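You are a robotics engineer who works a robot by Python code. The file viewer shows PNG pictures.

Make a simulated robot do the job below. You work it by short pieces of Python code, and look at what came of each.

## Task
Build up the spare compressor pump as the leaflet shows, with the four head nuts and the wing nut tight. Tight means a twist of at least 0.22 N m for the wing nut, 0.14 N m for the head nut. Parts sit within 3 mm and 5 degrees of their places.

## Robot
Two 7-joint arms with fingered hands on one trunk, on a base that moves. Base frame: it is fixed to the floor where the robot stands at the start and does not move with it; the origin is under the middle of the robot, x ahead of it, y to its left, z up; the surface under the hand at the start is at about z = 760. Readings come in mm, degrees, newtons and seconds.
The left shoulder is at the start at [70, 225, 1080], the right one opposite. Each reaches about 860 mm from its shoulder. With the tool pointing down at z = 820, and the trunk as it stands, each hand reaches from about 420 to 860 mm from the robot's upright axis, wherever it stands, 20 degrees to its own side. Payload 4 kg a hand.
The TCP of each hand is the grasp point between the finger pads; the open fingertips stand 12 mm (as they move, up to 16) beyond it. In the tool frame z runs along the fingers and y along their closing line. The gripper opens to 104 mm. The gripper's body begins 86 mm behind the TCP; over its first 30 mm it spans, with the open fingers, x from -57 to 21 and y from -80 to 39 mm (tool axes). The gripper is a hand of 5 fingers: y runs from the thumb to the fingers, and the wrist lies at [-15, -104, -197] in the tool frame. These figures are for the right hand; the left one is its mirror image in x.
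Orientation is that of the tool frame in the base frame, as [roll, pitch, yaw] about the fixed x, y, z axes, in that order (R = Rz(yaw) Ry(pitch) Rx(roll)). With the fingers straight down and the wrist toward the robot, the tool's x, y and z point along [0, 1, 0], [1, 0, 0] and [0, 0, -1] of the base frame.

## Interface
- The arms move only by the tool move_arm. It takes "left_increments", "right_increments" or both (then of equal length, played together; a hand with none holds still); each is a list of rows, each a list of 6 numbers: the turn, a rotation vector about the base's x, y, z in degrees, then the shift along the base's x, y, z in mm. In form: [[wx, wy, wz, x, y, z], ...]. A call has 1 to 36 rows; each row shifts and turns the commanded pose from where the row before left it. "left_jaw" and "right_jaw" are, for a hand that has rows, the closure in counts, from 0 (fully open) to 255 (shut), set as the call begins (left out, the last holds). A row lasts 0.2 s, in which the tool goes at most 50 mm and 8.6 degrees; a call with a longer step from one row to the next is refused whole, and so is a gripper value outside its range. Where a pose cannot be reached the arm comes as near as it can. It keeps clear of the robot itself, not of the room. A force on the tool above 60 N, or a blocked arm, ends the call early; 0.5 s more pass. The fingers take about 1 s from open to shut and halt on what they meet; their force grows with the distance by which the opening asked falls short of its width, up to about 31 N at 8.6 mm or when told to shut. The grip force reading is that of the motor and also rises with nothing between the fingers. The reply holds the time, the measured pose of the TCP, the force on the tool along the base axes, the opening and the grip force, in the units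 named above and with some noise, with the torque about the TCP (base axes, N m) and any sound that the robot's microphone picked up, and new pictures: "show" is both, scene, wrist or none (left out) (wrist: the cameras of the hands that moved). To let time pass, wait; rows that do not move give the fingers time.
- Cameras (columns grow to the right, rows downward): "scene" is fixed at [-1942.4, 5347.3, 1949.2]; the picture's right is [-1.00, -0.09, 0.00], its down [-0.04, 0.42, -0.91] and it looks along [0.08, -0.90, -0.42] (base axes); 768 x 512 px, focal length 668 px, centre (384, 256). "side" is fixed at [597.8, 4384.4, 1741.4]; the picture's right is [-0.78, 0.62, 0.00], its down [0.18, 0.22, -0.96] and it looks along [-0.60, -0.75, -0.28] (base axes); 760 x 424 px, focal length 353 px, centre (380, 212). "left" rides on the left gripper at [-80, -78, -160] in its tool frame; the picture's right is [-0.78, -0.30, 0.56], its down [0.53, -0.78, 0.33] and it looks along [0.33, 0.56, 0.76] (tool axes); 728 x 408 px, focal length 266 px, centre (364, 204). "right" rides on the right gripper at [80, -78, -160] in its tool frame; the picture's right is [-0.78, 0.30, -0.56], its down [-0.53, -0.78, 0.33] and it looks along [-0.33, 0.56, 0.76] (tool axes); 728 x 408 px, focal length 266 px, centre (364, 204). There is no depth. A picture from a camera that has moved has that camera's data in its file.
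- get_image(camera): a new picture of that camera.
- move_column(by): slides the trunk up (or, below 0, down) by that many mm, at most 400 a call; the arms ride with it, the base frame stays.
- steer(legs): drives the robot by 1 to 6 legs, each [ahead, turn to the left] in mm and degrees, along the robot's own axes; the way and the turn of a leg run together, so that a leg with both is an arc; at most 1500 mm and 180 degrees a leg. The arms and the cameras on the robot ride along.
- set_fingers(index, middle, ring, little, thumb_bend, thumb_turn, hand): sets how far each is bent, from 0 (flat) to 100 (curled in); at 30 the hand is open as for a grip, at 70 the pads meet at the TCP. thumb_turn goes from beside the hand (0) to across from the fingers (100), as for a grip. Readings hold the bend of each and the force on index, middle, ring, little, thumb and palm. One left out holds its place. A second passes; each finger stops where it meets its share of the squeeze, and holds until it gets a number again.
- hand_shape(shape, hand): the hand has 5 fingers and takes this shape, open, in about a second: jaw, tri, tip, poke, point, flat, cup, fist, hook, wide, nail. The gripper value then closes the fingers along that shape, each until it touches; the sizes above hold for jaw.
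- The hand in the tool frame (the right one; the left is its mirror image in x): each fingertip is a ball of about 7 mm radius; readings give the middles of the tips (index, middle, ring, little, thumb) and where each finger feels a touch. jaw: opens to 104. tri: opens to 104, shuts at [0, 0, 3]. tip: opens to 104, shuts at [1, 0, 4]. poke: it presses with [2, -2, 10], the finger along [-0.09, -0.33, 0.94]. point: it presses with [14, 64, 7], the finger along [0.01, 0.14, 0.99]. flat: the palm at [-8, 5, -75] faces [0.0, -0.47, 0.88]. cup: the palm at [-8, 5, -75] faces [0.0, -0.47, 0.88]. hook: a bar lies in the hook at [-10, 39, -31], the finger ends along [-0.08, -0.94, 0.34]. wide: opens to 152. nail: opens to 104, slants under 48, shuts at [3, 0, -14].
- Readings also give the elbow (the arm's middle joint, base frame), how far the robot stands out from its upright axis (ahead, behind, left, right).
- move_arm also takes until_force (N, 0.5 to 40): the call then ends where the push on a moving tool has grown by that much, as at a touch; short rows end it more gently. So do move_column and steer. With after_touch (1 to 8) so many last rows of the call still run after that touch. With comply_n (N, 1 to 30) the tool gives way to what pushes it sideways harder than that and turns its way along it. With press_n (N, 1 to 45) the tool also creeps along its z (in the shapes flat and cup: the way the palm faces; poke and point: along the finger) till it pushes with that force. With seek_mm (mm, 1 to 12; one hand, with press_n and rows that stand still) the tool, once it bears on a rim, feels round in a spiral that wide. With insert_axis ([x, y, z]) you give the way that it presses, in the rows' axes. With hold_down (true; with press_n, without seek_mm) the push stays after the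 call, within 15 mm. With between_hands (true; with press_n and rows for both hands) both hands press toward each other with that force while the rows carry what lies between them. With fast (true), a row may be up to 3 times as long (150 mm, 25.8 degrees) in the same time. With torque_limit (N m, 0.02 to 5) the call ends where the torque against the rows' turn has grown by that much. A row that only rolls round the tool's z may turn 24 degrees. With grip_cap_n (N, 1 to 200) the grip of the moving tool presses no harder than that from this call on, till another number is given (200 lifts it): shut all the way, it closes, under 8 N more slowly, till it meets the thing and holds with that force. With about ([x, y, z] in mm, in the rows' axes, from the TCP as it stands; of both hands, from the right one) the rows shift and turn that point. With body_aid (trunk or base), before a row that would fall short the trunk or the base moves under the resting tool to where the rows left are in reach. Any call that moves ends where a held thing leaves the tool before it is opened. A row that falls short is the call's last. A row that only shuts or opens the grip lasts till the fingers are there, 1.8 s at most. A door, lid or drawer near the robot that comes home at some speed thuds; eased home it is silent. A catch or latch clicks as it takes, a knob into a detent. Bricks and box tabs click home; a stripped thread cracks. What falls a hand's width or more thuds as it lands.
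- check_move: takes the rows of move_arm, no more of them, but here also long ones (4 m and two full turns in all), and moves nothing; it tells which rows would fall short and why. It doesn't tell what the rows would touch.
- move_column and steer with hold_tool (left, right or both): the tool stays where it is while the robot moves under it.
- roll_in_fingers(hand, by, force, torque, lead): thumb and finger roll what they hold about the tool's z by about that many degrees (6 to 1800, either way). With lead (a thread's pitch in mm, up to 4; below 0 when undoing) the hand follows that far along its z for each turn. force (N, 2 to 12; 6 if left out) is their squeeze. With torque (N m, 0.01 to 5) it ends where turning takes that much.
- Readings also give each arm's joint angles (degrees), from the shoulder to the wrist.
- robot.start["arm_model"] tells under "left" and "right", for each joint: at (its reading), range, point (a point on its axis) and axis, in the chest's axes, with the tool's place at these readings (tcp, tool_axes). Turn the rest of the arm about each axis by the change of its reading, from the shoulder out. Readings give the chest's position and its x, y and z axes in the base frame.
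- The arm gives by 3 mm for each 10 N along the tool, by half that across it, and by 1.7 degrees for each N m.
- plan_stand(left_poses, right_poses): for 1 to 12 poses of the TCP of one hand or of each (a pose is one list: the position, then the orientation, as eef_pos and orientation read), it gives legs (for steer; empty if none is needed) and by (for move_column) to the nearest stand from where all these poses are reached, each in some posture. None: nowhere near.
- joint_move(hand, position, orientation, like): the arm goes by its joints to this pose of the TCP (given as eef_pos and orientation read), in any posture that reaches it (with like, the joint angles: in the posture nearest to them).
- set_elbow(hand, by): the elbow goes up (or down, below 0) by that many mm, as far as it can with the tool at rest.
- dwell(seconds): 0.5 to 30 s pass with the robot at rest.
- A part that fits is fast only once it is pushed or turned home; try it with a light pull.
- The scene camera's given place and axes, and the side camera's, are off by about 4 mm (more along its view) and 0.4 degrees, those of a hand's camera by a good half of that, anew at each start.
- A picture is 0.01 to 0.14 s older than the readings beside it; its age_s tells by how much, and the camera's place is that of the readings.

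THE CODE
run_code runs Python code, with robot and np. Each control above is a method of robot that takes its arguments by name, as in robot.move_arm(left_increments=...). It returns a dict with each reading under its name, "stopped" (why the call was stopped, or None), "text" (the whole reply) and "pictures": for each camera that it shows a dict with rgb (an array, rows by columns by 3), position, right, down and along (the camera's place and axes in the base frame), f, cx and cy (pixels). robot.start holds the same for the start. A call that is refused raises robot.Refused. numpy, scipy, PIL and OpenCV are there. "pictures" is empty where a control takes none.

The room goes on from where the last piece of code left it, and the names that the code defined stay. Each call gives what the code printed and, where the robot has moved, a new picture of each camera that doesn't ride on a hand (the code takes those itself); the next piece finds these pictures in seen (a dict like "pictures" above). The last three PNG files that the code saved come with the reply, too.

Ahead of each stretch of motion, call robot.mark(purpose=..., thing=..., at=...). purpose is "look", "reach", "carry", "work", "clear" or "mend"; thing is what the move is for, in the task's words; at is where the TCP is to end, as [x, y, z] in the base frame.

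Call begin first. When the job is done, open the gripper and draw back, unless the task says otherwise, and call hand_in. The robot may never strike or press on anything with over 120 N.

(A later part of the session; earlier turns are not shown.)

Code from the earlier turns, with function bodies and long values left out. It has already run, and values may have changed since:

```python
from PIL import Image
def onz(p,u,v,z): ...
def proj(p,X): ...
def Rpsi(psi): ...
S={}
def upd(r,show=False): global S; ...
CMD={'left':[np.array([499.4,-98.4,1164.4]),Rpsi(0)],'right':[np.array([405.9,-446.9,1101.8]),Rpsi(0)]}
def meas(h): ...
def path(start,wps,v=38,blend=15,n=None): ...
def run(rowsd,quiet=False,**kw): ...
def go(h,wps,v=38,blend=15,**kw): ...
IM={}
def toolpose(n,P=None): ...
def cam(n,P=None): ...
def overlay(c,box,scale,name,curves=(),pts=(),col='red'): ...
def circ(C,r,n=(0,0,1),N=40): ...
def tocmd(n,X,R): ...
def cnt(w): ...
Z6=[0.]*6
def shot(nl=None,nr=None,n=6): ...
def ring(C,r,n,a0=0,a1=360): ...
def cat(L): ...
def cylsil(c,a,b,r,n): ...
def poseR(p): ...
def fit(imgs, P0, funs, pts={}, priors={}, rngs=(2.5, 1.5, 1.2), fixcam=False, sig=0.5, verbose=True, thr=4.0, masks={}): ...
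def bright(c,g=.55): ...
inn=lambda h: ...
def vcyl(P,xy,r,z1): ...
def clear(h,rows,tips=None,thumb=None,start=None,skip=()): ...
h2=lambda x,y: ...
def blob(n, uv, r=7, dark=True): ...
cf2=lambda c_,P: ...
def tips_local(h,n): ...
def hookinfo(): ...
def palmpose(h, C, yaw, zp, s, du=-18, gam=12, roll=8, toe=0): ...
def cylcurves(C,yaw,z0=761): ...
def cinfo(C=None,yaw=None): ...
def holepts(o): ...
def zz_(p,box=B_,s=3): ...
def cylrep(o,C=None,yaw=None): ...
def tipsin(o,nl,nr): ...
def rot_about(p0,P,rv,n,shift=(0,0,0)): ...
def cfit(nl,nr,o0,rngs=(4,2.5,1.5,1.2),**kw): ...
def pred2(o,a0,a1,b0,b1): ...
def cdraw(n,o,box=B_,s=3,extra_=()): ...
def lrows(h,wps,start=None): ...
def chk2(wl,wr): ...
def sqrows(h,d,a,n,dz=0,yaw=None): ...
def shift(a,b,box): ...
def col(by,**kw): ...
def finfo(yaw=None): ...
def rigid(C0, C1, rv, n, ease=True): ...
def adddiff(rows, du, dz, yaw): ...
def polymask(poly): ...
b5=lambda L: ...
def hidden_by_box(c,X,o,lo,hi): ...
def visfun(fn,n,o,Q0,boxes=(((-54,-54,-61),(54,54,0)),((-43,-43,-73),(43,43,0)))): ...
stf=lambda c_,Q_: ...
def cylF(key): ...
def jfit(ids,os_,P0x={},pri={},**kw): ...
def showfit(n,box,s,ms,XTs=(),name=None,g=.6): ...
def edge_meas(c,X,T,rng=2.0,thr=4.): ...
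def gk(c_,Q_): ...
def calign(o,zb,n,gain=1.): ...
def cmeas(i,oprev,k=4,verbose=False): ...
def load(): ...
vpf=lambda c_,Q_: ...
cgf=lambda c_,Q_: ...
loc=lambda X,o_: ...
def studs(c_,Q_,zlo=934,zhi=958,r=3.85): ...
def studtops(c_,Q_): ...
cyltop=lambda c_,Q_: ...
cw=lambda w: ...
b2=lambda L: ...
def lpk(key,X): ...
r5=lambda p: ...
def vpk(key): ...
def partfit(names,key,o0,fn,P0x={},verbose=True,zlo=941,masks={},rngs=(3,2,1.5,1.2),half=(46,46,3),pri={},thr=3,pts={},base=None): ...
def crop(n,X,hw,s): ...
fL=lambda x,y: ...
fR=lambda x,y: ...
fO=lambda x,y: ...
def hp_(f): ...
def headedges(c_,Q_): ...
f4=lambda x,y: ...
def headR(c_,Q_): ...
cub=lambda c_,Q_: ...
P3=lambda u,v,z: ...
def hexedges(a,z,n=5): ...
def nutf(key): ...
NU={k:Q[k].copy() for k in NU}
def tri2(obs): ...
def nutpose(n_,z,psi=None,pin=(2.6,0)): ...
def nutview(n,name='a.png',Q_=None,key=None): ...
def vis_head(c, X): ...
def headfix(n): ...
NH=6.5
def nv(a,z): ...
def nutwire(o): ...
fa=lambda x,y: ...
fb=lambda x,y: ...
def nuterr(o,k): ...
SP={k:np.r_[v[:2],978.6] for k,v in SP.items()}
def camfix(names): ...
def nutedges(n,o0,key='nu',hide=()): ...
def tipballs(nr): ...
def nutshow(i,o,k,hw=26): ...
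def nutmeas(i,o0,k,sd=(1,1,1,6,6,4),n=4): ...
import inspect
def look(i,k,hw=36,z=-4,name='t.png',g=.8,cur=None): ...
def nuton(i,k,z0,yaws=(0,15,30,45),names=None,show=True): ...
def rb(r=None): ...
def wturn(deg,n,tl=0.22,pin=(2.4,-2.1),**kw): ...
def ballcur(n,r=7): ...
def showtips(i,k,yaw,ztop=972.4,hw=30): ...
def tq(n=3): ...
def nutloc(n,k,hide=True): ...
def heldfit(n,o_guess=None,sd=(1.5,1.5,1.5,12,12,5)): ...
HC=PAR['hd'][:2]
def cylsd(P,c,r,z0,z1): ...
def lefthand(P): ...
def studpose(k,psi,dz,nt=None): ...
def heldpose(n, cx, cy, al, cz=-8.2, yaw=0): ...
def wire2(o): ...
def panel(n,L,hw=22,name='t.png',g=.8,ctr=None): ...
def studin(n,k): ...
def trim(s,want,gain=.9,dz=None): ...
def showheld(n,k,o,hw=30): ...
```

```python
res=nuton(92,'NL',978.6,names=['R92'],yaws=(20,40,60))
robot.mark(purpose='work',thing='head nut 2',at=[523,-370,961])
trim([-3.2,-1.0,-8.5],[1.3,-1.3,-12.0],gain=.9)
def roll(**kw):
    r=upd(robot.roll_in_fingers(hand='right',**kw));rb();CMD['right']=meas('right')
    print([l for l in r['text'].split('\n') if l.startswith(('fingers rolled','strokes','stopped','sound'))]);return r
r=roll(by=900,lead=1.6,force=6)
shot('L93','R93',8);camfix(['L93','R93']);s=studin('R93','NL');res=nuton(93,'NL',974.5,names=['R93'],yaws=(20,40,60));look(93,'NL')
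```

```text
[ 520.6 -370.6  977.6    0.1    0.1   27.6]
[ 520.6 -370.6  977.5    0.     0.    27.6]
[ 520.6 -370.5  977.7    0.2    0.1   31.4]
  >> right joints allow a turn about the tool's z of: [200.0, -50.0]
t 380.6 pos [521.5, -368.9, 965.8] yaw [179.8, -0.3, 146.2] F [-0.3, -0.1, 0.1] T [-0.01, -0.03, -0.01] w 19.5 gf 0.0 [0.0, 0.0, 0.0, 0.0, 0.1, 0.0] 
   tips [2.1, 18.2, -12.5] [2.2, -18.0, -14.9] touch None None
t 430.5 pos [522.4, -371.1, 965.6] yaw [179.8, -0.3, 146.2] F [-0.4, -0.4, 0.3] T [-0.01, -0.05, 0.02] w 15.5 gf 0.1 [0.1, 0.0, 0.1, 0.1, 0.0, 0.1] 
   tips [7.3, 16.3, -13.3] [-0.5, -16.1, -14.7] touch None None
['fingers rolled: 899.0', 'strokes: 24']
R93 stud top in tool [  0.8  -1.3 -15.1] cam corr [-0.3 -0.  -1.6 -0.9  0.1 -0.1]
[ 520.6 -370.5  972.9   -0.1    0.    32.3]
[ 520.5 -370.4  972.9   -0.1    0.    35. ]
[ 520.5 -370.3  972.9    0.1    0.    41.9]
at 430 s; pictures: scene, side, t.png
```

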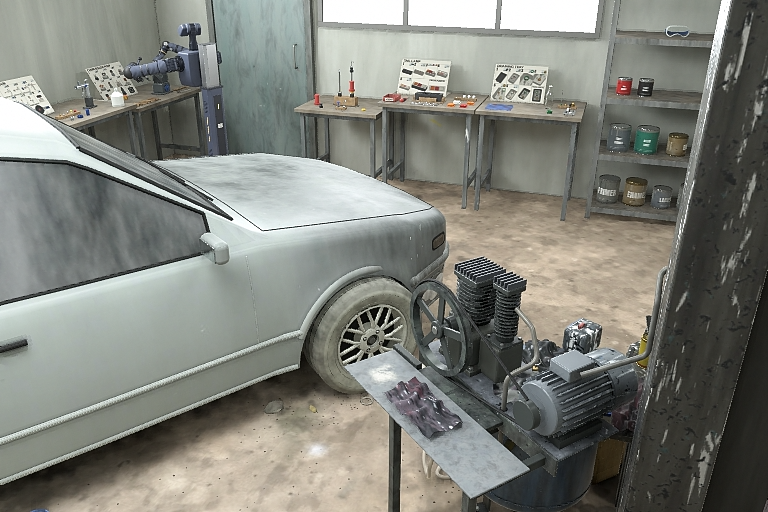

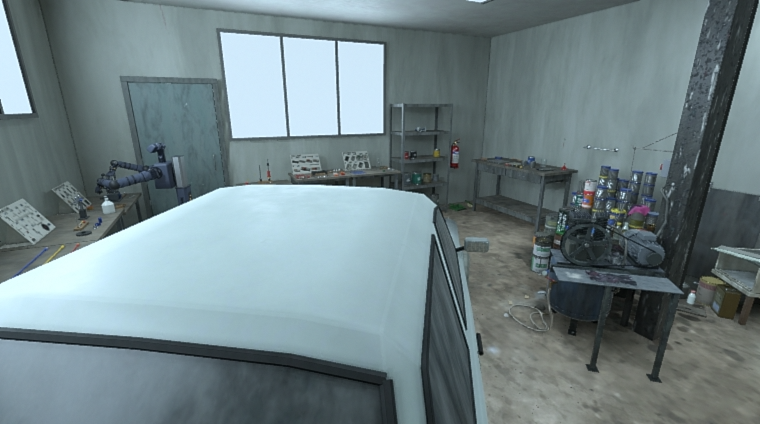

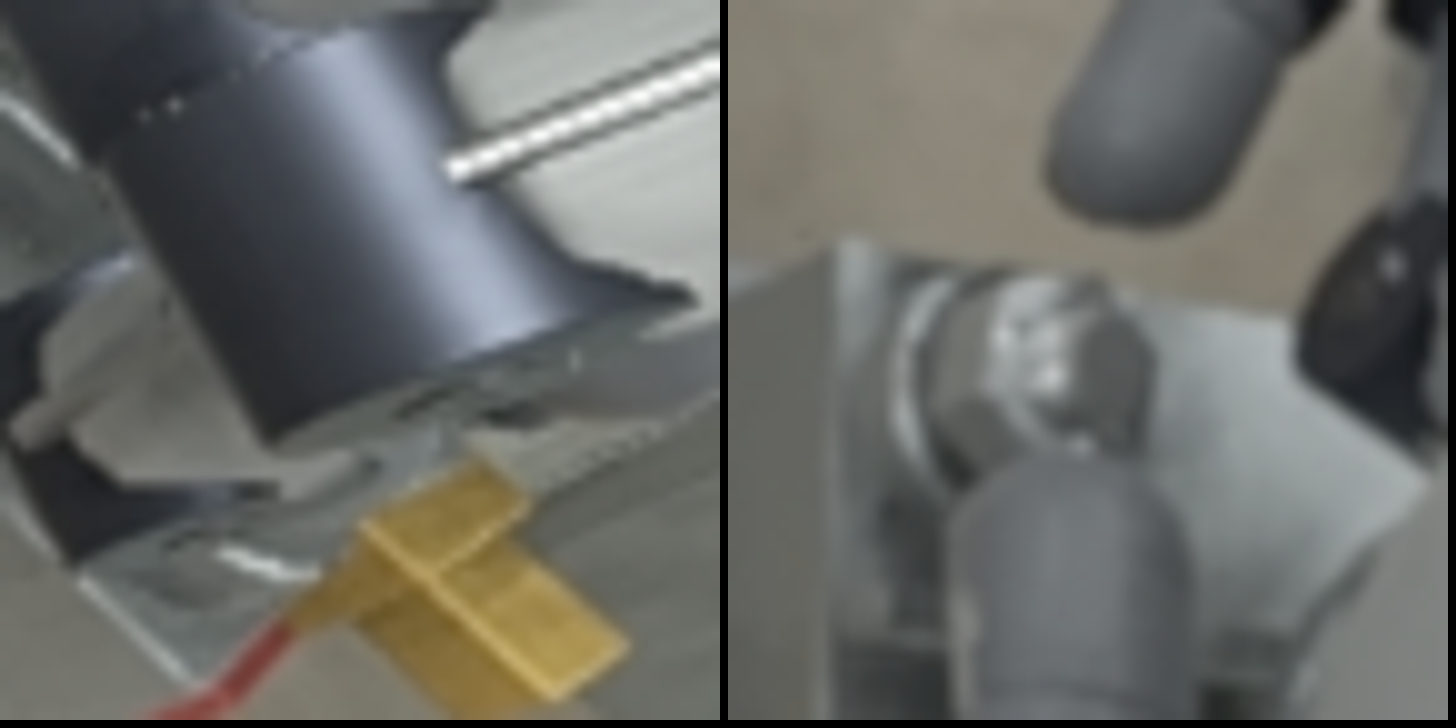

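```python
run({'right':[[0,0,0,0,0,-1.8]]},quiet=True);rb()
r=roll(by=540,lead=1.25,force=6)
shot('L94','R94',8);camfix(['L94','R94']);s=studin('R94','NL');res=nuton(94,'NL',972,names=['R94'],yaws=(20,40,60));look(94,'NL')
```

```text
>> right joints allow a turn about the tool's z of: [200.0, -50.0]
t 431.0 pos [521.9, -370.9, 961.8] yaw [179.8, -0.3, 146.2] F [-0.7, 0.1, 0.2] T [0.0, 0.0, -0.04] w 19.7 gf 0.1 [0.0, 0.0, 0.0, 0.0, 0.0, 0.0] 
   tips [2.9, 16.9, -14.8] [2.4, -18.2, -15.3] touch None None
STOPPED: it turns too hard, or the strokes slip, at about 0.27 N m
t 469.3 pos [521.3, -370.3, 962.5] yaw [179.8, -0.3, 146.2] F [0.4, -1.0, 0.0] T [0.0, 0.01, -0.02] w 15.9 gf 0.1 [0.1, 0.0, 0.0, 0.0, 0.0, 0.0] 
   tips [8.7, 14.9, -13.0] [-2.8, -14.9, -15.2] touch None None
['fingers rolled: 531.0', 'strokes: 18', 'stopped: it turns too hard, or the strokes slip, at about 0.27 N m']
R94 stud top in tool [  0.5  -1.5 -16.6] cam corr [-0.2 -0.1 -0.8 -0.8  0.1 -0.1]
[ 520.6 -370.6  969.9    0.     0.    20.9]
[ 520.6 -370.5  972.1   -0.1   -0.1   41.2]
[ 520.6 -370.4  972.1    0.    -0.1   41.2]
at 469 s; pictures: scene, side, t.png
```

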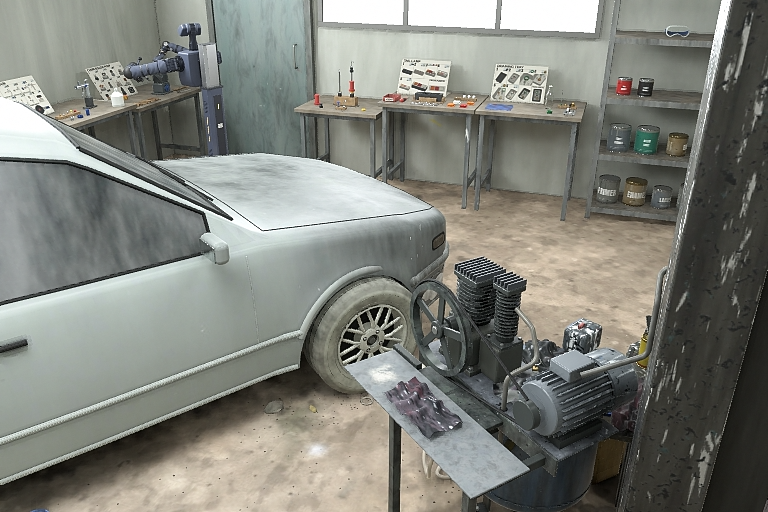

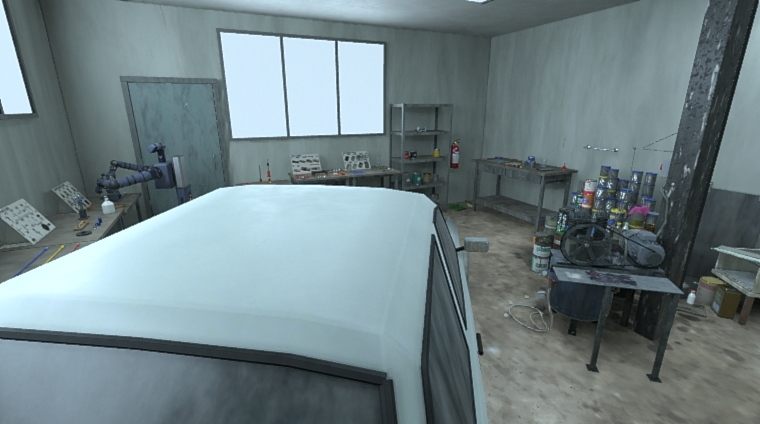

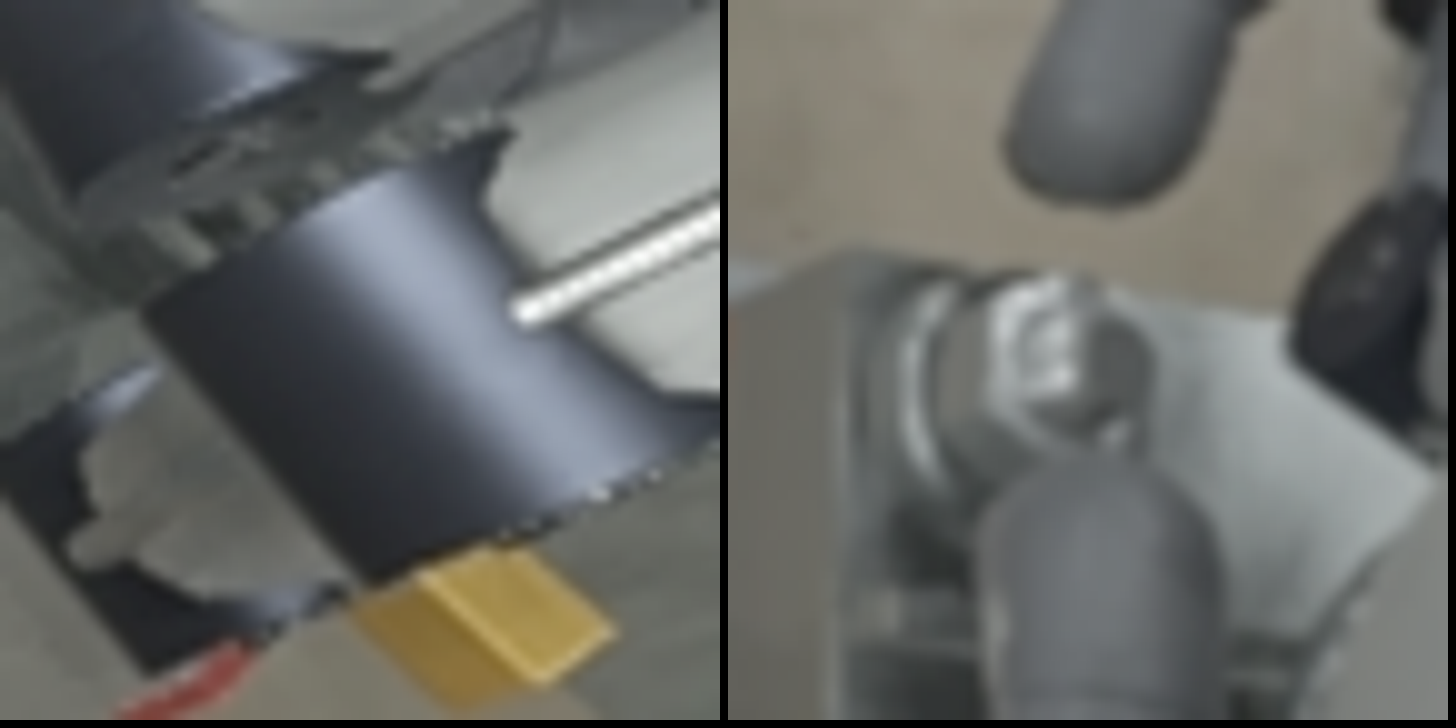

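```python
p=CMD['right'][0]
X,R_=nutpose(NU['n3'],782,psi=-42,pin=(1.5,-0.8))
wps=[(p+[-3,2,32],CMD['right'][1]),(np.array([455,-385,1000.]),Rpsi(48)),(np.array([420,-520,960.]),Rpsi(0)),(X+[-5,0,70],R_),(X,R_)]
rows=path(CMD['right'],wps,40,20);clear('right',rows);ck=robot.check_move(right_increments=rows)['text'];print(len(rows),ck)
assert ck.startswith('every')
robot.mark(purpose='reach',thing='head nut 3',at=[float(X[0]),float(X[1]),764])
run({'right':rows},right_jaw=cnt(19))
shot('L95','R95',6);o=nutloc('R95','n3')
c=cam('R95');u,v=proj(c,o[:3]).astype(int);overlay(bright(c,.7),(u-60,v-45,u+60,v+45),10,'t.png',nutwire(o))
camfix(['L95']);c=cam('L95');u,v=proj(c,SP['NL']+[0,0,-6]).astype(int)
overlay(bright(c,.8),(u-30,v-30,u+30,v+30),12,'a.png',nutwire(np.r_[SP['NL'][:2],972,0,0,41]))
```

```text
right {'studs': (2, 0, [-3, -15, -15]), 'crank': (62, 17, [80, -78, -160]), 'table': (25, 17, [-3, -15, -15]), 'cyl': (23, 17, [80, -78, -160]), 'head': (2, 0, [-3, -15, -15]), 'cstud': (4, 0, [-36, -7, -64]), 'disc': (2, 0, [-3, -15, -15])}
18 every row is in reach
right fingertips at the last pose, as now bent (base frame): [[474.0, -611.0, 796.0], [449.0, -612.0, 832.0], [434.0, -622.0, 840.0], [427.0, -630.0, 846.0], [443.0, -600.0, 799.0]]
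right t 473.4 pos [455.5, -607.9, 783.7] cmd [ 455.8 -608.1  782. ] rpy [-180.0, 0.2, 48.1] F [-0.1, 0.2, 0.7] T [0.02, -0.01, -0.03] 
  w 18.7 gf 0.1 [0.0, 0.0, 0.0, 0.1, 0.0, 0.0] q [64.0, 45.6, -68.9, 80.9, 44.1, -63.6, 50.8] el [60.1, -544.1, 997.0] chest z 1093.3
  >> right joints allow a turn about the tool's z of: [100.0, -90.0]
n3 [ 455.6 -605.4  777.7   -0.1    0.1   15.3] in tool [ 1.5 -2.4  6.3]
at 473 s; pictures: scene, side, t.png, a.png
```

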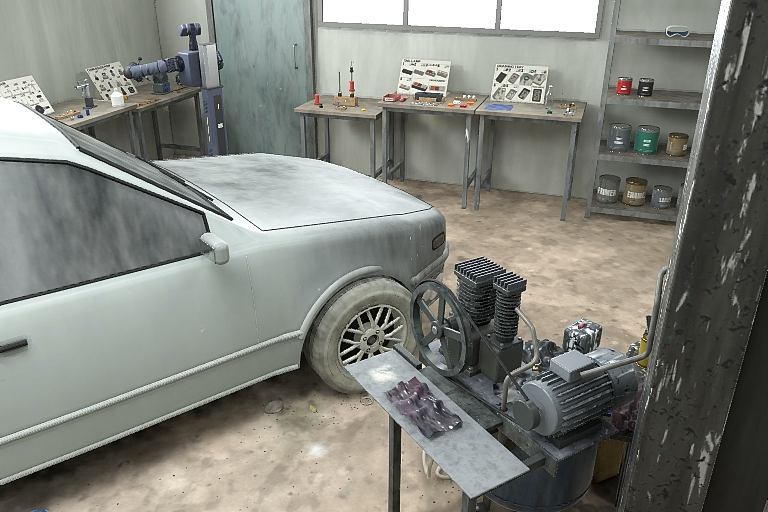

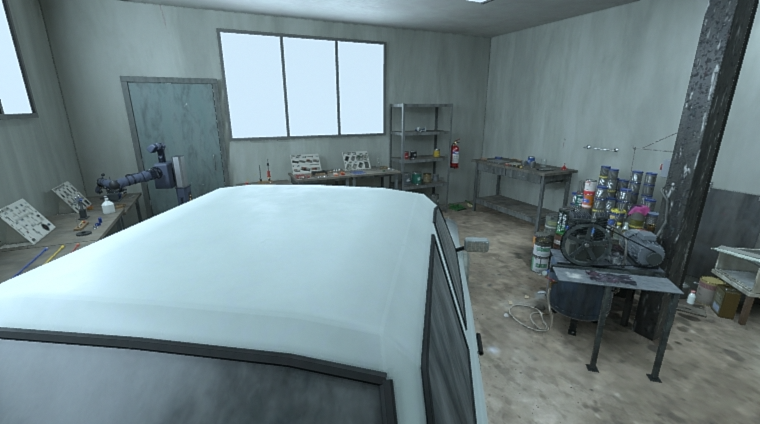

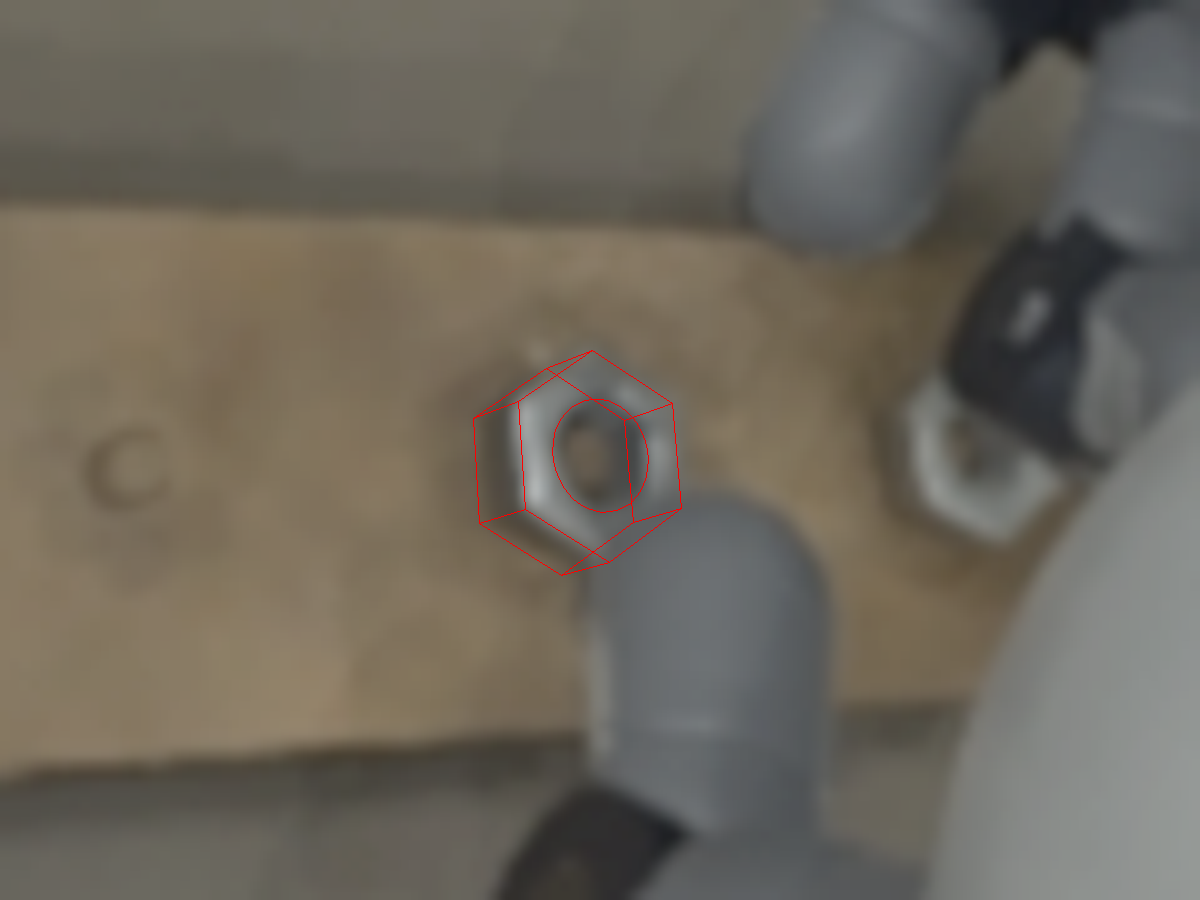

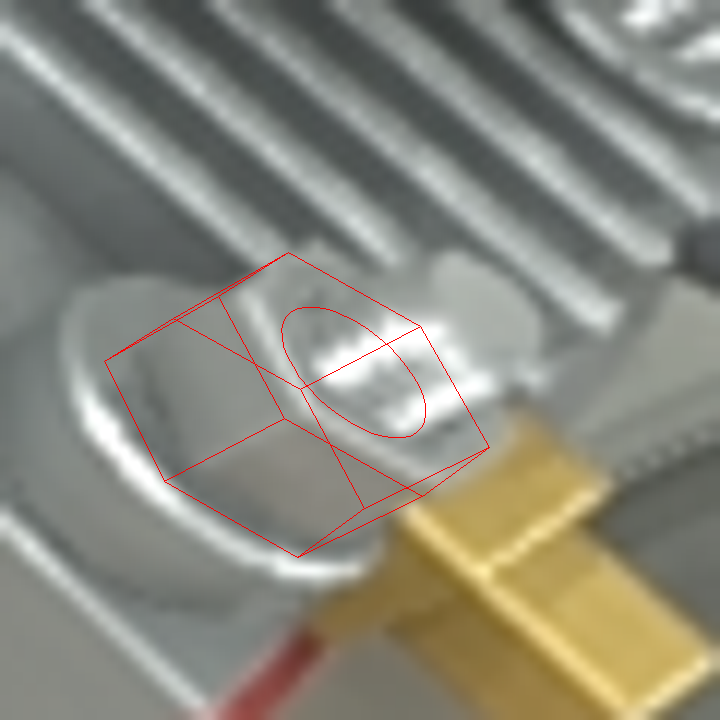

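```python
shot('L96',None,16);camfix(['L96'])
for k,ys in(('NL',(30,41,52)),('FR',(0,15,30,45))):
    for y in ys:
        o0=np.r_[SP[k][:2],972.4,0,0,y]
        Q,ms=fit(['L96'],{'nu':o0},{'L96':[nutedges('L96',o0,hide=[(np.r_[HC,983.],29)] if k=='FR' else [])]},rngs=(2.5,2,1.5,1.2),thr=2.5,fixcam=True,priors={'nu':(o0,np.array([.15,.15,3,.3,.3,15]))},verbose=False)
        print(k,np.round(Q['nu'],1))
W_=Image.new('RGB',(1440,720));c=cam('L96')
for j,k in enumerate(('NL','FR')):
    u,v=proj(c,SP[k]+[0,0,-9]).astype(int);hw=24 if k=='NL' else 18
    W_.paste(Image.fromarray(bright(c,.9)['rgb']).crop((u-hw,v-hw,u+hw,v+hw)).resize((720,720),Image.LANCZOS),(720*j,0))
W_.save('t.png')
```

```text
NL [ 520.3 -370.4  972.6   -0.1    0.1   34.5]
NL [ 520.4 -370.4  972.6   -0.1    0.    38.2]
NL [ 520.4 -370.4  972.7   -0.1    0.    39.4]
FR [ 569.2 -450.2  971.6   -0.     0.1   -4.5]
FR [ 569.1 -450.2  971.7   -0.     0.1   -2. ]
FR [ 569.3 -450.2  971.7   -0.     0.    62.9]
FR [ 569.3 -450.2  971.7   -0.    -0.    62.7]
at 473 s; pictures: t.png
```

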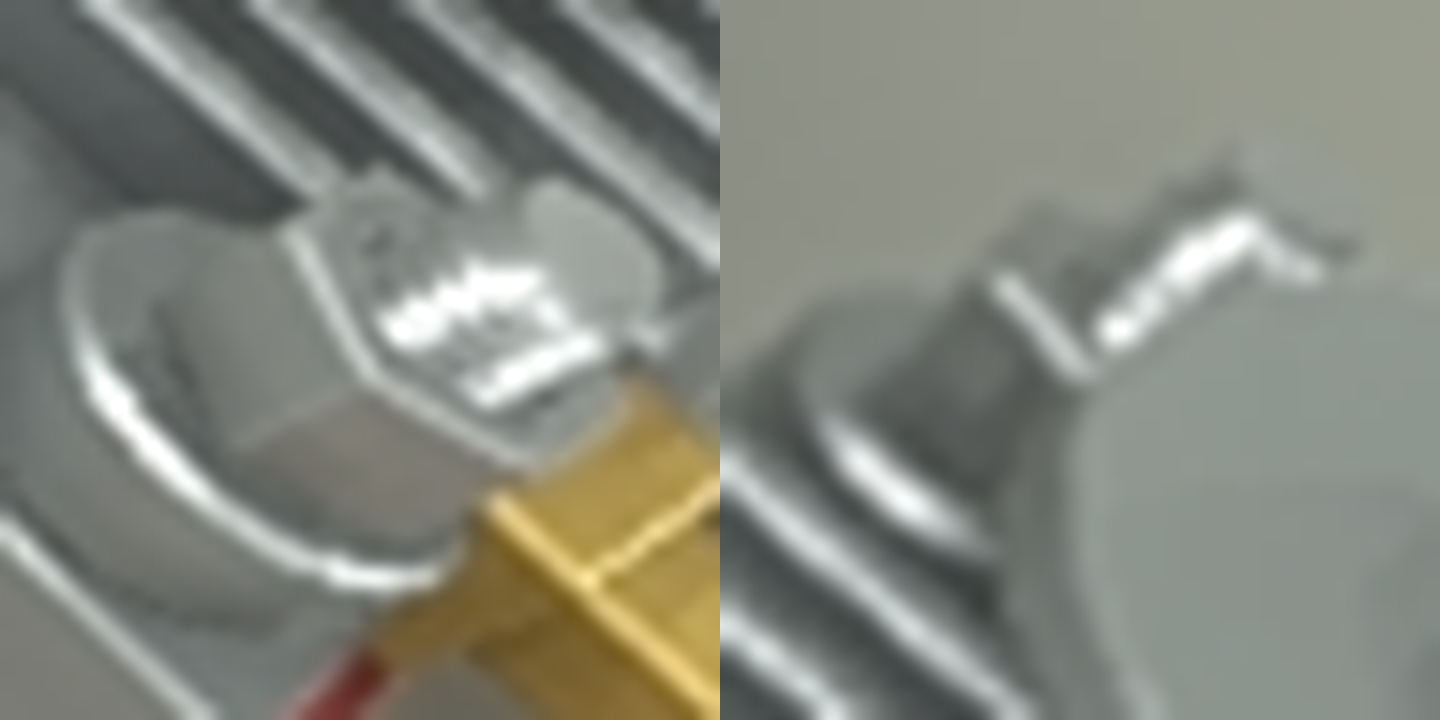

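```python
NU['n3']=o[[0,1,5]].copy()
def pick(k,n,psi,i):
    X,R_=nutpose(NU[k],769,psi=psi,pin=(2.2,-1.2));t=tocmd(n,X,R_)
    go('right',[t],quiet=True);rb()
    shot(None,'R%d'%i,4);o=nutloc('R%d'%i,k);p,Rt=toolpose('R%d'%i);e=((o[:3]-p)@Rt)[:2]-[2.2,-1.2]
    if abs(e[0])>1.5 or abs(e[1])>2: print('off',e);return False
    run({'right':[Z6]*6},press_n=3,quiet=True);rb()
    run({'right':[Z6]*3},right_jaw=255,grip_cap_n=5,press_n=3,quiet=True);rb()
    return 6.5<S['right_grip_width']<11
if pick('n3','R95',-43.5,97):
    robot.mark(purpose='carry',thing='head nut 3',at=[504,-436,979])
    run({'right':[[0,0,0,0,0,6],[0,0,0,0,0,8],[0,0,0,0,0,8]]},quiet=True);rb();CMD['right']=meas('right')
shot(None,'R98',8)
panel('R98',[[]]+[wire2(heldpose('R98',1.2,-2.2,al)) for al in(5,20)])
```

```text
>> right joints allow a turn about the tool's z of: [100.0, -90.0]
t 474.1 pos [454.3, -608.2, 769.1] yaw [-180.0, -0.3, 46.4] F [-0.8, 0.0, -0.1] T [0.0, 0.01, -0.01] w 18.7 gf 0.0 [0.0, 0.0, 0.1, 0.0, 0.0, 0.1] 
   tips [2.7, 17.4, -13.6] [2.6, -17.1, -14.9] touch None None
n3 [ 454.9 -605.   777.7   -0.1    0.    12.2] in tool [ 2.2 -1.5 -8.9]
  >> left_mean force: [-0.02, 0.11, 0.07] | right_mean force: [0.21, -0.28, 0.44] | right_touch: [[5.8, 13.0, -7.0], -, -, -, -] | right joints allow a turn about the tool's z of: [90.0, -90.0]
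t 475.7 pos [454.7, -608.7, 764.1] yaw [179.9, -0.4, 46.3] F [0.3, -1.7, 2.5] T [-0.02, -0.06, -0.03] w 19.3 gf 0.2 [2.8, 0.1, 0.0, 0.0, 0.0, 0.1] 
   tips [2.7, 17.0, -13.3] [2.6, -17.1, -14.9] touch [[5.8, 13.0, -7.0], None, None, None, None] None
  >> left_mean force: [-0.18, -0.17, 0.39] | right_mean force: [0.52, -0.13, 2.22] | right_touch: [[2.9, 9.8, -9.9], -, -, -, [2.6, -6.6, -14.3]] | right joints allow a turn about the tool's z of: [90.0, -90.0]
t 477.0 pos [454.2, -607.9, 762.5] yaw [-180.0, -0.4, 46.4] F [0.4, -0.7, 3.3] T [-0.02, -0.02, 0.01] w 11.4 gf 4.8 [5.8, 0.1, 0.1, 0.1, 3.4, 0.0] 
   tips [2.8, 10.3, -15.2] [3.1, -12.8, -15.9] touch [[2.9, 9.8, -9.9], None, None, None, [2.6, -6.6, -14.3]] None
at 477 s; pictures: scene, side, t.png
```

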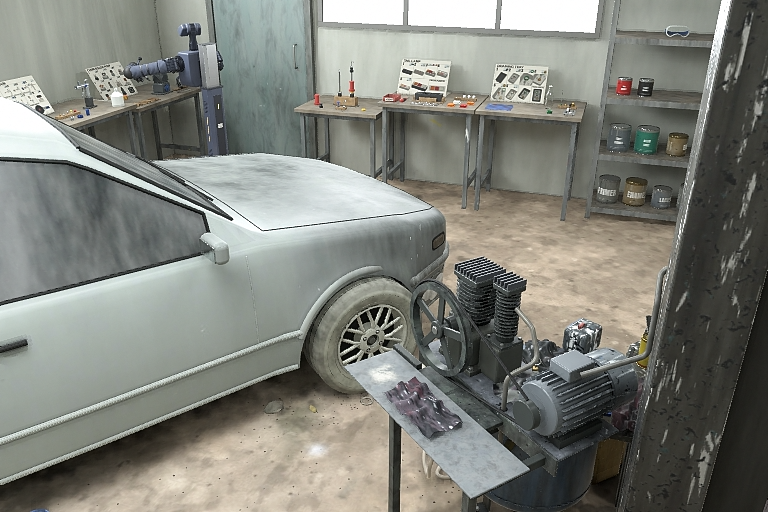

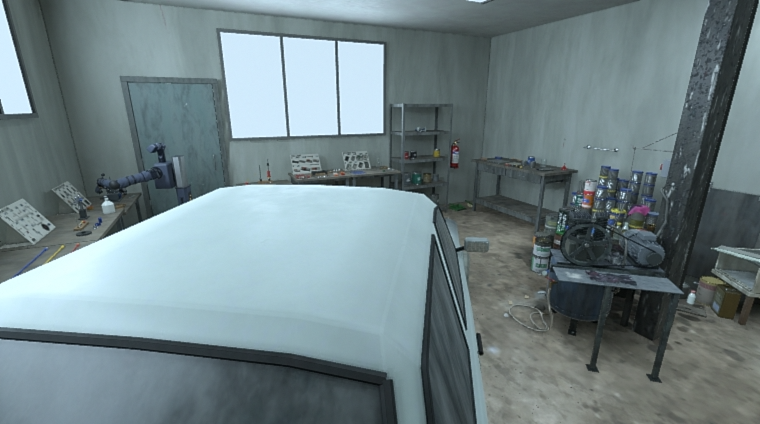

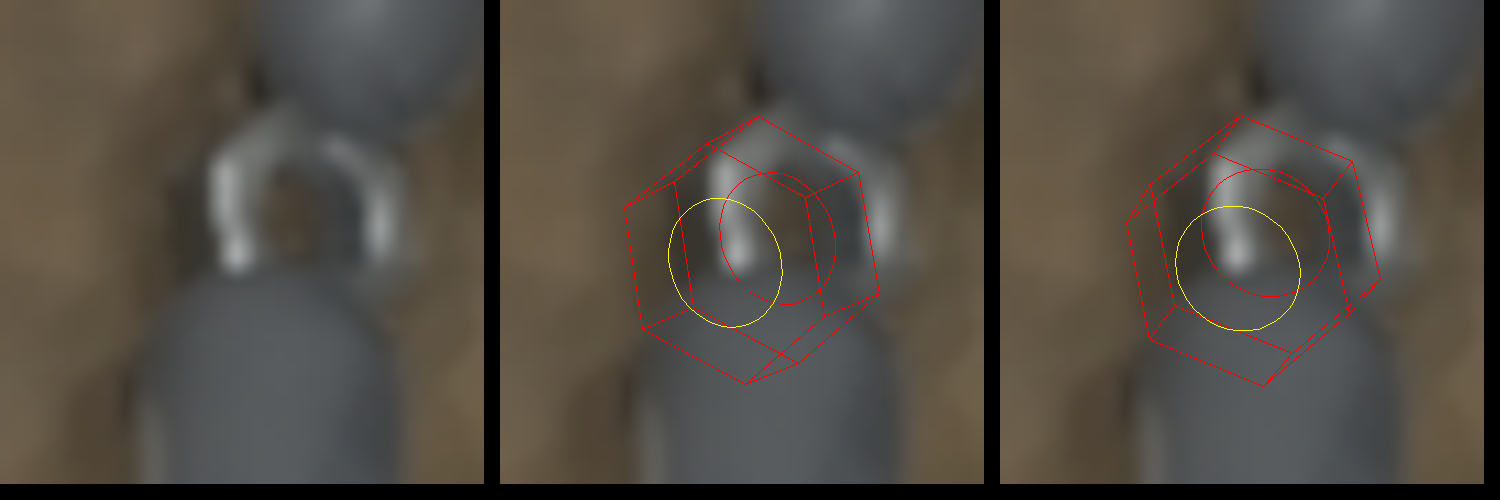

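```python
robot.mark(purpose='carry',thing='head nut 3',at=[504,-436,979])
run({'right':[[0,0,0,0,0,6],[0,0,0,0,0,8],[0,0,0,0,0,8]]},quiet=True);rb();CMD['right']=meas('right')
shot(None,'R99',8)
panel('R99',[[]]+[wire2(heldpose('R99',1.2,-2.2,al)) for al in(5,20)])
for psi in (-38,-44,-50,-56):
    X,R_=studpose('NR',psi,-14);print(psi,end=' ');clear('right',[Z6],start=[X,R_],skip=('studs','head','cyl'))
```

```text
>> right_touch: [[1.8, 6.2, -12.2], -, -, -, [1.6, -7.6, -12.9]] | right joints allow a turn about the tool's z of: [100.0, -90.0]
t 478.0 pos [453.6, -607.6, 782.7] yaw [-179.9, -0.4, 46.4] F [0.4, -0.1, 0.4] T [-0.01, 0.03, 0.01] w 10.8 gf 4.9 [2.9, 0.0, 0.0, 0.1, 2.9, 0.1] 
   tips [3.1, 10.8, -13.1] [3.1, -12.8, -15.9] touch [[1.8, 6.2, -12.2], None, None, None, [1.6, -7.6, -12.9]] None
-38 right {'cstud': (23, 0, [0, 22, -80]), 'disc': (6, 0, [3, 19, -23])}
-44 right {'cstud': (26, 0, [0, 22, -80]), 'disc': (8, 0, [3, 19, -23])}
-50 right {'cstud': (28, 0, [4, -19, -50]), 'disc': (9, 0, [3, -14, -25])}
-56 right {'cstud': (26, 0, [4, -19, -50]), 'disc': (7, 0, [3, -14, -25])}
at 478 s; pictures: scene, side, t.png
```

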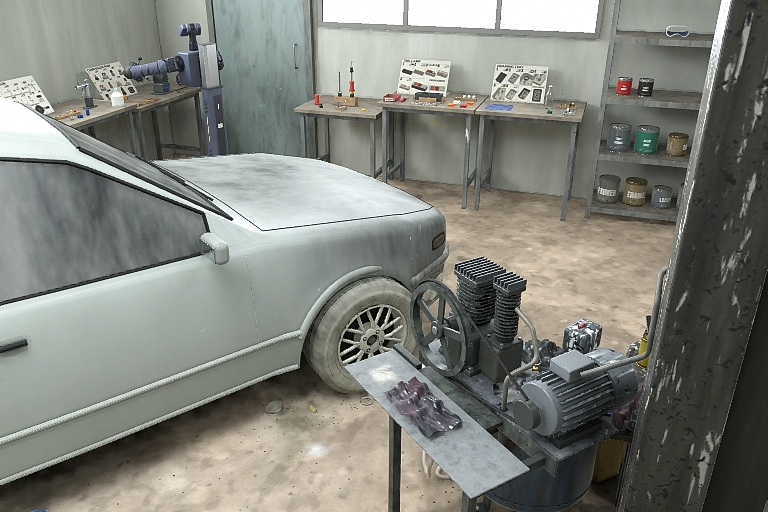

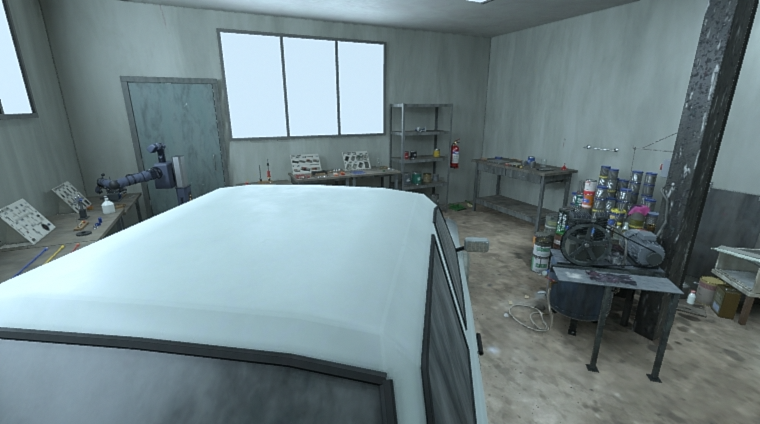

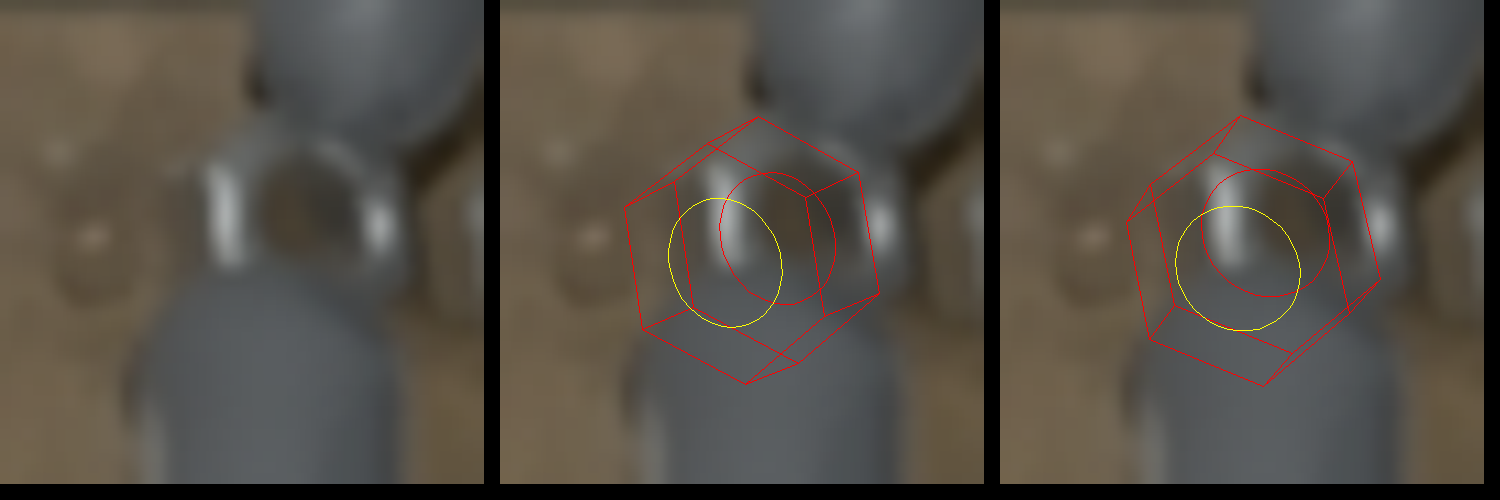

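```python
X,R_=studpose('NR',-44,5.5,nt=np.array([1.8,-1,-8.]))
p=CMD['right'][0]
wps=[(p+[-12,-5,90],R_),(np.array([450,-560,990.]),R_),(X+[-28,-30,22],R_),(X+[-2,-2,16],R_),(X,R_)]
rows=path(CMD['right'],wps,38,18);clear('right',rows);ck=robot.check_move(right_increments=rows)['text'];print(len(rows),ck)
assert ck.startswith('every')
run({'right':rows})
shot('L100','R100',8);camfix(['L100','R100']);s=studin('R100','NR')
g_=heldpose('R100',1.8,-1,0,cz=-11.3)
def fit2(i,o0,k,sd=(1.2,1.2,1.2,8,8,4)):
    names=['L%d'%i,'R%d'%i];hb=tipballs(names[1])
    Q,ms=fit(names,{'nu':o0},{n:[nutedges(n,o0,hide=hb)] for n in names},rngs=(2.5,2,1.5,1.2),thr=2.5,fixcam=True,priors={'nu':(o0,np.array(sd,float))},verbose=False)
    print('pred',end=' ');nuterr(o0,k);nuterr(Q['nu'],k);nutshow(i,Q['nu'],k);return Q['nu'].copy()
NO=fit2(100,g_,'NR')
```

```text
right {'studs': (6, 11, [3, -13, -16]), 'crank': (69, 0, [80, -78, -160]), 'table': (32, 0, [3, -13, -16]), 'cyl': (26, 0, [80, -78, -160]), 'head': (8, 11, [3, 11, -13]), 'cstud': (30, 11, [4, -19, -50]), 'disc': (8, 11, [3, 11, -13])}
12 every row is in reach
right fingertips at the last pose, as now bent (base frame): [[515.0, -442.0, 990.0], [497.0, -441.0, 1033.0], [484.0, -450.0, 1039.0], [475.0, -458.0, 1045.0], [498.0, -426.0, 992.0]]
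right t 480.9 pos [505.0, -437.4, 975.5] cmd [ 504.5 -436.6  976.1] rpy [180.0, 0.3, 45.8] F [1.0, 0.6, -0.4] T [0.01, -0.01, -0.02] 
  w 9.1 gf 4.9 [3.7, 0.0, 0.0, 0.1, 3.5, 0.1] q [83.2, 28.8, -66.1, 92.8, 48.4, -98.7, 66.3] el [163.9, -509.6, 1063.3] chest z 1092.4
  >> right_touch: [[2.2, 5.9, -10.6], -, -, -, [2.6, -7.5, -12.2]] | right joints allow a turn about the tool's z of: [100.0, -140.0]
R100 stud top in tool [ 2.8 -2.7 -4.5] cam corr [-0.5 -2.  -1.2  0.1  0.  -0. ]
pred nut bottom vs stud top (x,y,z) [0.53, -1.86, 3.58] tilt [-0.1, 0.2] yaw -44.2
nut bottom vs stud top (x,y,z) [1.04, -1.0, 3.41] tilt [5.5, -2.9] yaw -44.5
at 481 s; pictures: scene, side, t.png
```

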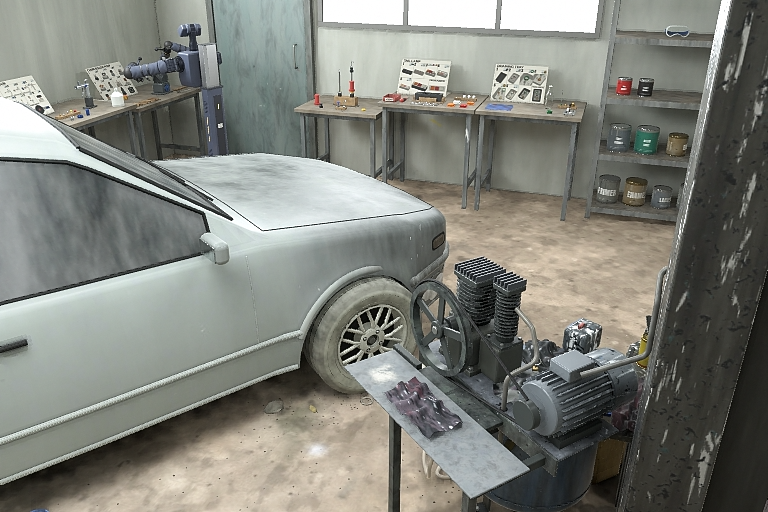

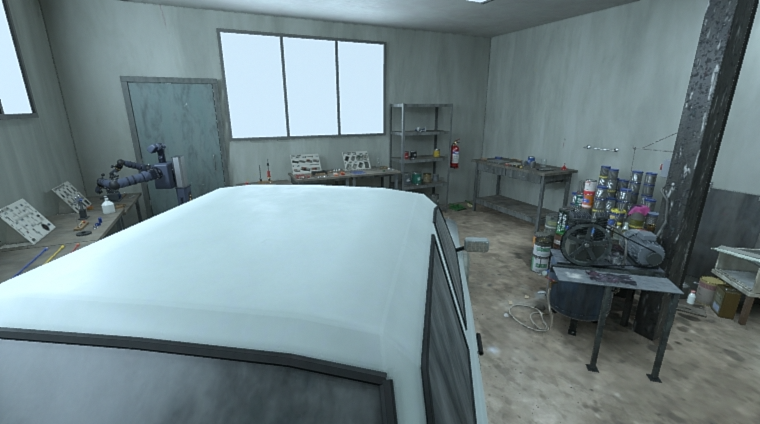

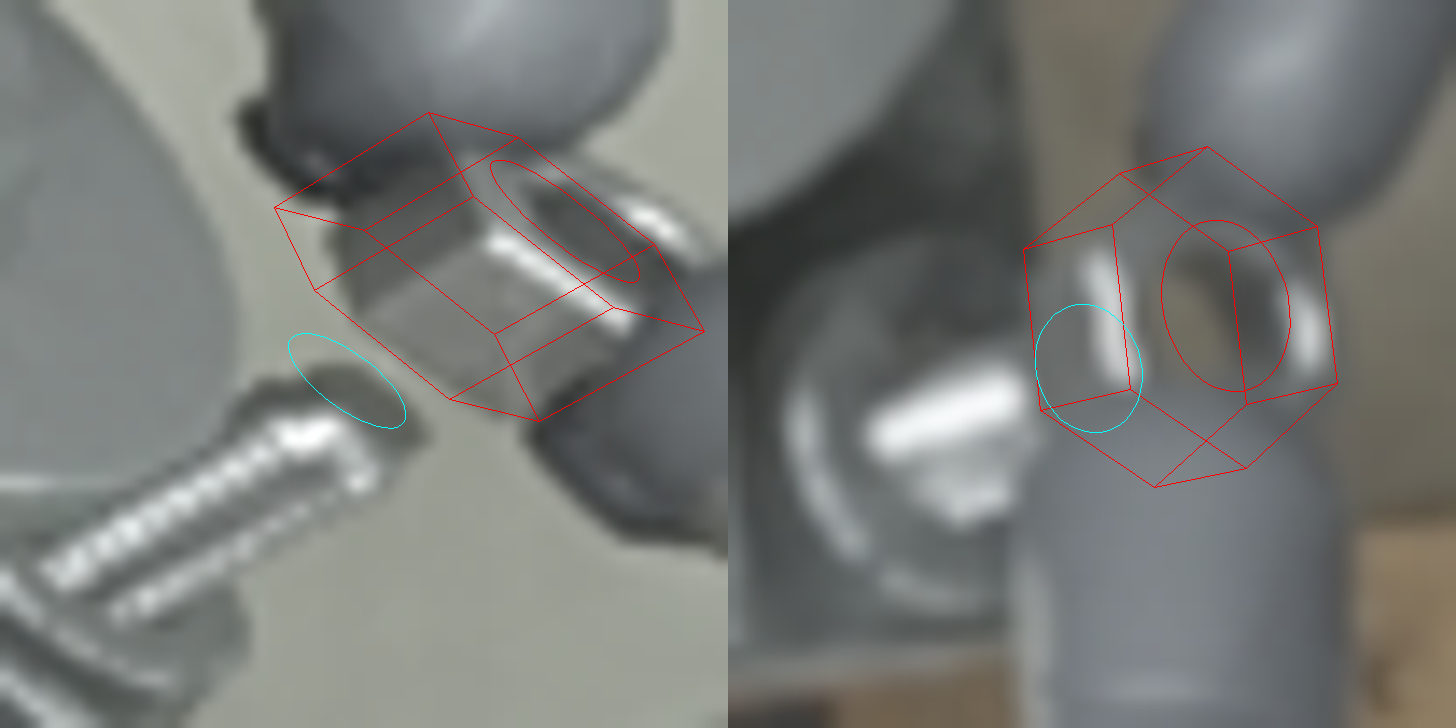

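```python
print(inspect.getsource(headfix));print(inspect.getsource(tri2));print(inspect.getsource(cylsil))
def cropuv(n,k,xy,hw=26,s=14):
    c=cam(n);u,v=proj(c,SP[k]+[0,0,1]).astype(int);return np.array([u-hw+xy[0]/s,v-hw+xy[1]/s])
cl,cr=cam('L100'),cam('R100')
a=cropuv('L100','NR',(585,222));b=cropuv('R100','NR',(497,312))
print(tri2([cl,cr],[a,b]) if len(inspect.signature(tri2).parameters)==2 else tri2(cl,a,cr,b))
print(onz(cl,*cropuv('L100','NR',(355,400)),978.6),SP['NR'],IM['L100']['d'],IM['L96']['d'])
```

```text
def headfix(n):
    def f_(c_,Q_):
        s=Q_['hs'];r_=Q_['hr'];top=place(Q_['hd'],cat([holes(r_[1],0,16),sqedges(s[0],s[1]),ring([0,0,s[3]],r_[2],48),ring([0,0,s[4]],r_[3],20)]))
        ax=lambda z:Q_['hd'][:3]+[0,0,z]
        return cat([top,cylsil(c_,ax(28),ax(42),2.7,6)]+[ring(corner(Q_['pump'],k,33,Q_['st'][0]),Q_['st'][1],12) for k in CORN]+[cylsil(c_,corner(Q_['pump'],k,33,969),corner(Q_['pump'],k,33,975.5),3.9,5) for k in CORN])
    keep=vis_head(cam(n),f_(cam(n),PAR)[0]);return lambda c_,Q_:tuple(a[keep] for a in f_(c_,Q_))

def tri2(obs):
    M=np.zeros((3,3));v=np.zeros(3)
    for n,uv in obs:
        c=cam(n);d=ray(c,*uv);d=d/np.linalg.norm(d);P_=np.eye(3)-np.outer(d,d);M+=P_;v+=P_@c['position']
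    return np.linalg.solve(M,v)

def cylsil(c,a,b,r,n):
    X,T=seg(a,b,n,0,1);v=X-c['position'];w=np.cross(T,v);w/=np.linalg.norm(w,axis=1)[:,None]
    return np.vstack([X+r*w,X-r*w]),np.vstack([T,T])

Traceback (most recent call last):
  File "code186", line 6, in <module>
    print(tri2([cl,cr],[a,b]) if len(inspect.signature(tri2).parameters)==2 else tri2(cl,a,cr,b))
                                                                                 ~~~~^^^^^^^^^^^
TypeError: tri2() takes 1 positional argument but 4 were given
at 481 s; pictures: none, as the robot has not moved
```

```python
T0=tri2([('L100',a),('R100',b)]);print('top hole',T0)
print(onz(cl,*cropuv('L100','NR',(355,400)),978.6),SP['NR'],IM['L100']['d'],IM['L96']['d'])
def studf(k):
    return lambda c_,Q_:cat([cylsil(c_,np.r_[Q_['sx'],968.5],np.r_[Q_['sx'],976],3.9,8),ring(np.r_[Q_['sx'],965.6],9,16)])
o0=np.r_[T0,0,0,-44.2]
names=['L100','R100'];hb=tipballs('R100')
Q,ms=fit(names,{'nu':o0,'sx':SP['NR'][:2]},{'L100':[nutedges('L100',o0,hide=hb),studf('NR')],'R100':[nutedges('R100',o0,hide=hb),studf('NR')]},rngs=(1.5,1.2),thr=2.5,fixcam=True,priors={'nu':(o0,np.array([.6,.6,.6,4,4,3]))})
o=Q['nu'];B=o[:3]-poseR(o)[:,2]*NH;print('bottom-stud',B[:2]-Q['sx'],B[2]-978.6)
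W_=Image.new('RGB',(1456,728))
for j,n in enumerate(names):
    c=cam(n);u,v=proj(c,SP['NR']+[0,0,1]).astype(int);hw=26;sx=Q['sx'];Z=np.array([0,0,1.])
    overlay(bright(c,.8),(u-hw,v-hw,u+hw,v+hw),14,'t.png',nutwire(o)+[(circ(np.r_[sx,978.6],3.1,Z),'cyan'),(circ(np.r_[sx,965.9],9,Z),'cyan'),(circ(np.r_[sx,965.9],4,Z),'cyan')]);W_.paste(Image.open('t.png'),(728*j,0))
W_.save('t.png')
```

```text
top hole [ 505.5 -435.6  989.1]
[ 504.6 -433.3  978.6] [ 505.1 -434.7  978.6] [ 0.9 -4.8 -1.1 -0.4  0.  -1. ] [-0.5 -1.3  0.9 -0.   0.1  0. ]
nu [505.12, -435.51, 989.05, 2.46, 1.15, -48.57] +- [0.19, 0.32, 0.16, 1.37, 1.65, 4.42]
sx [505.64, -433.65] +- [0.13, 0.24]
med res px 0.21
bottom-stud [-0.7 -1.6] 3.956720813273023
at 481 s; pictures: t.png
```

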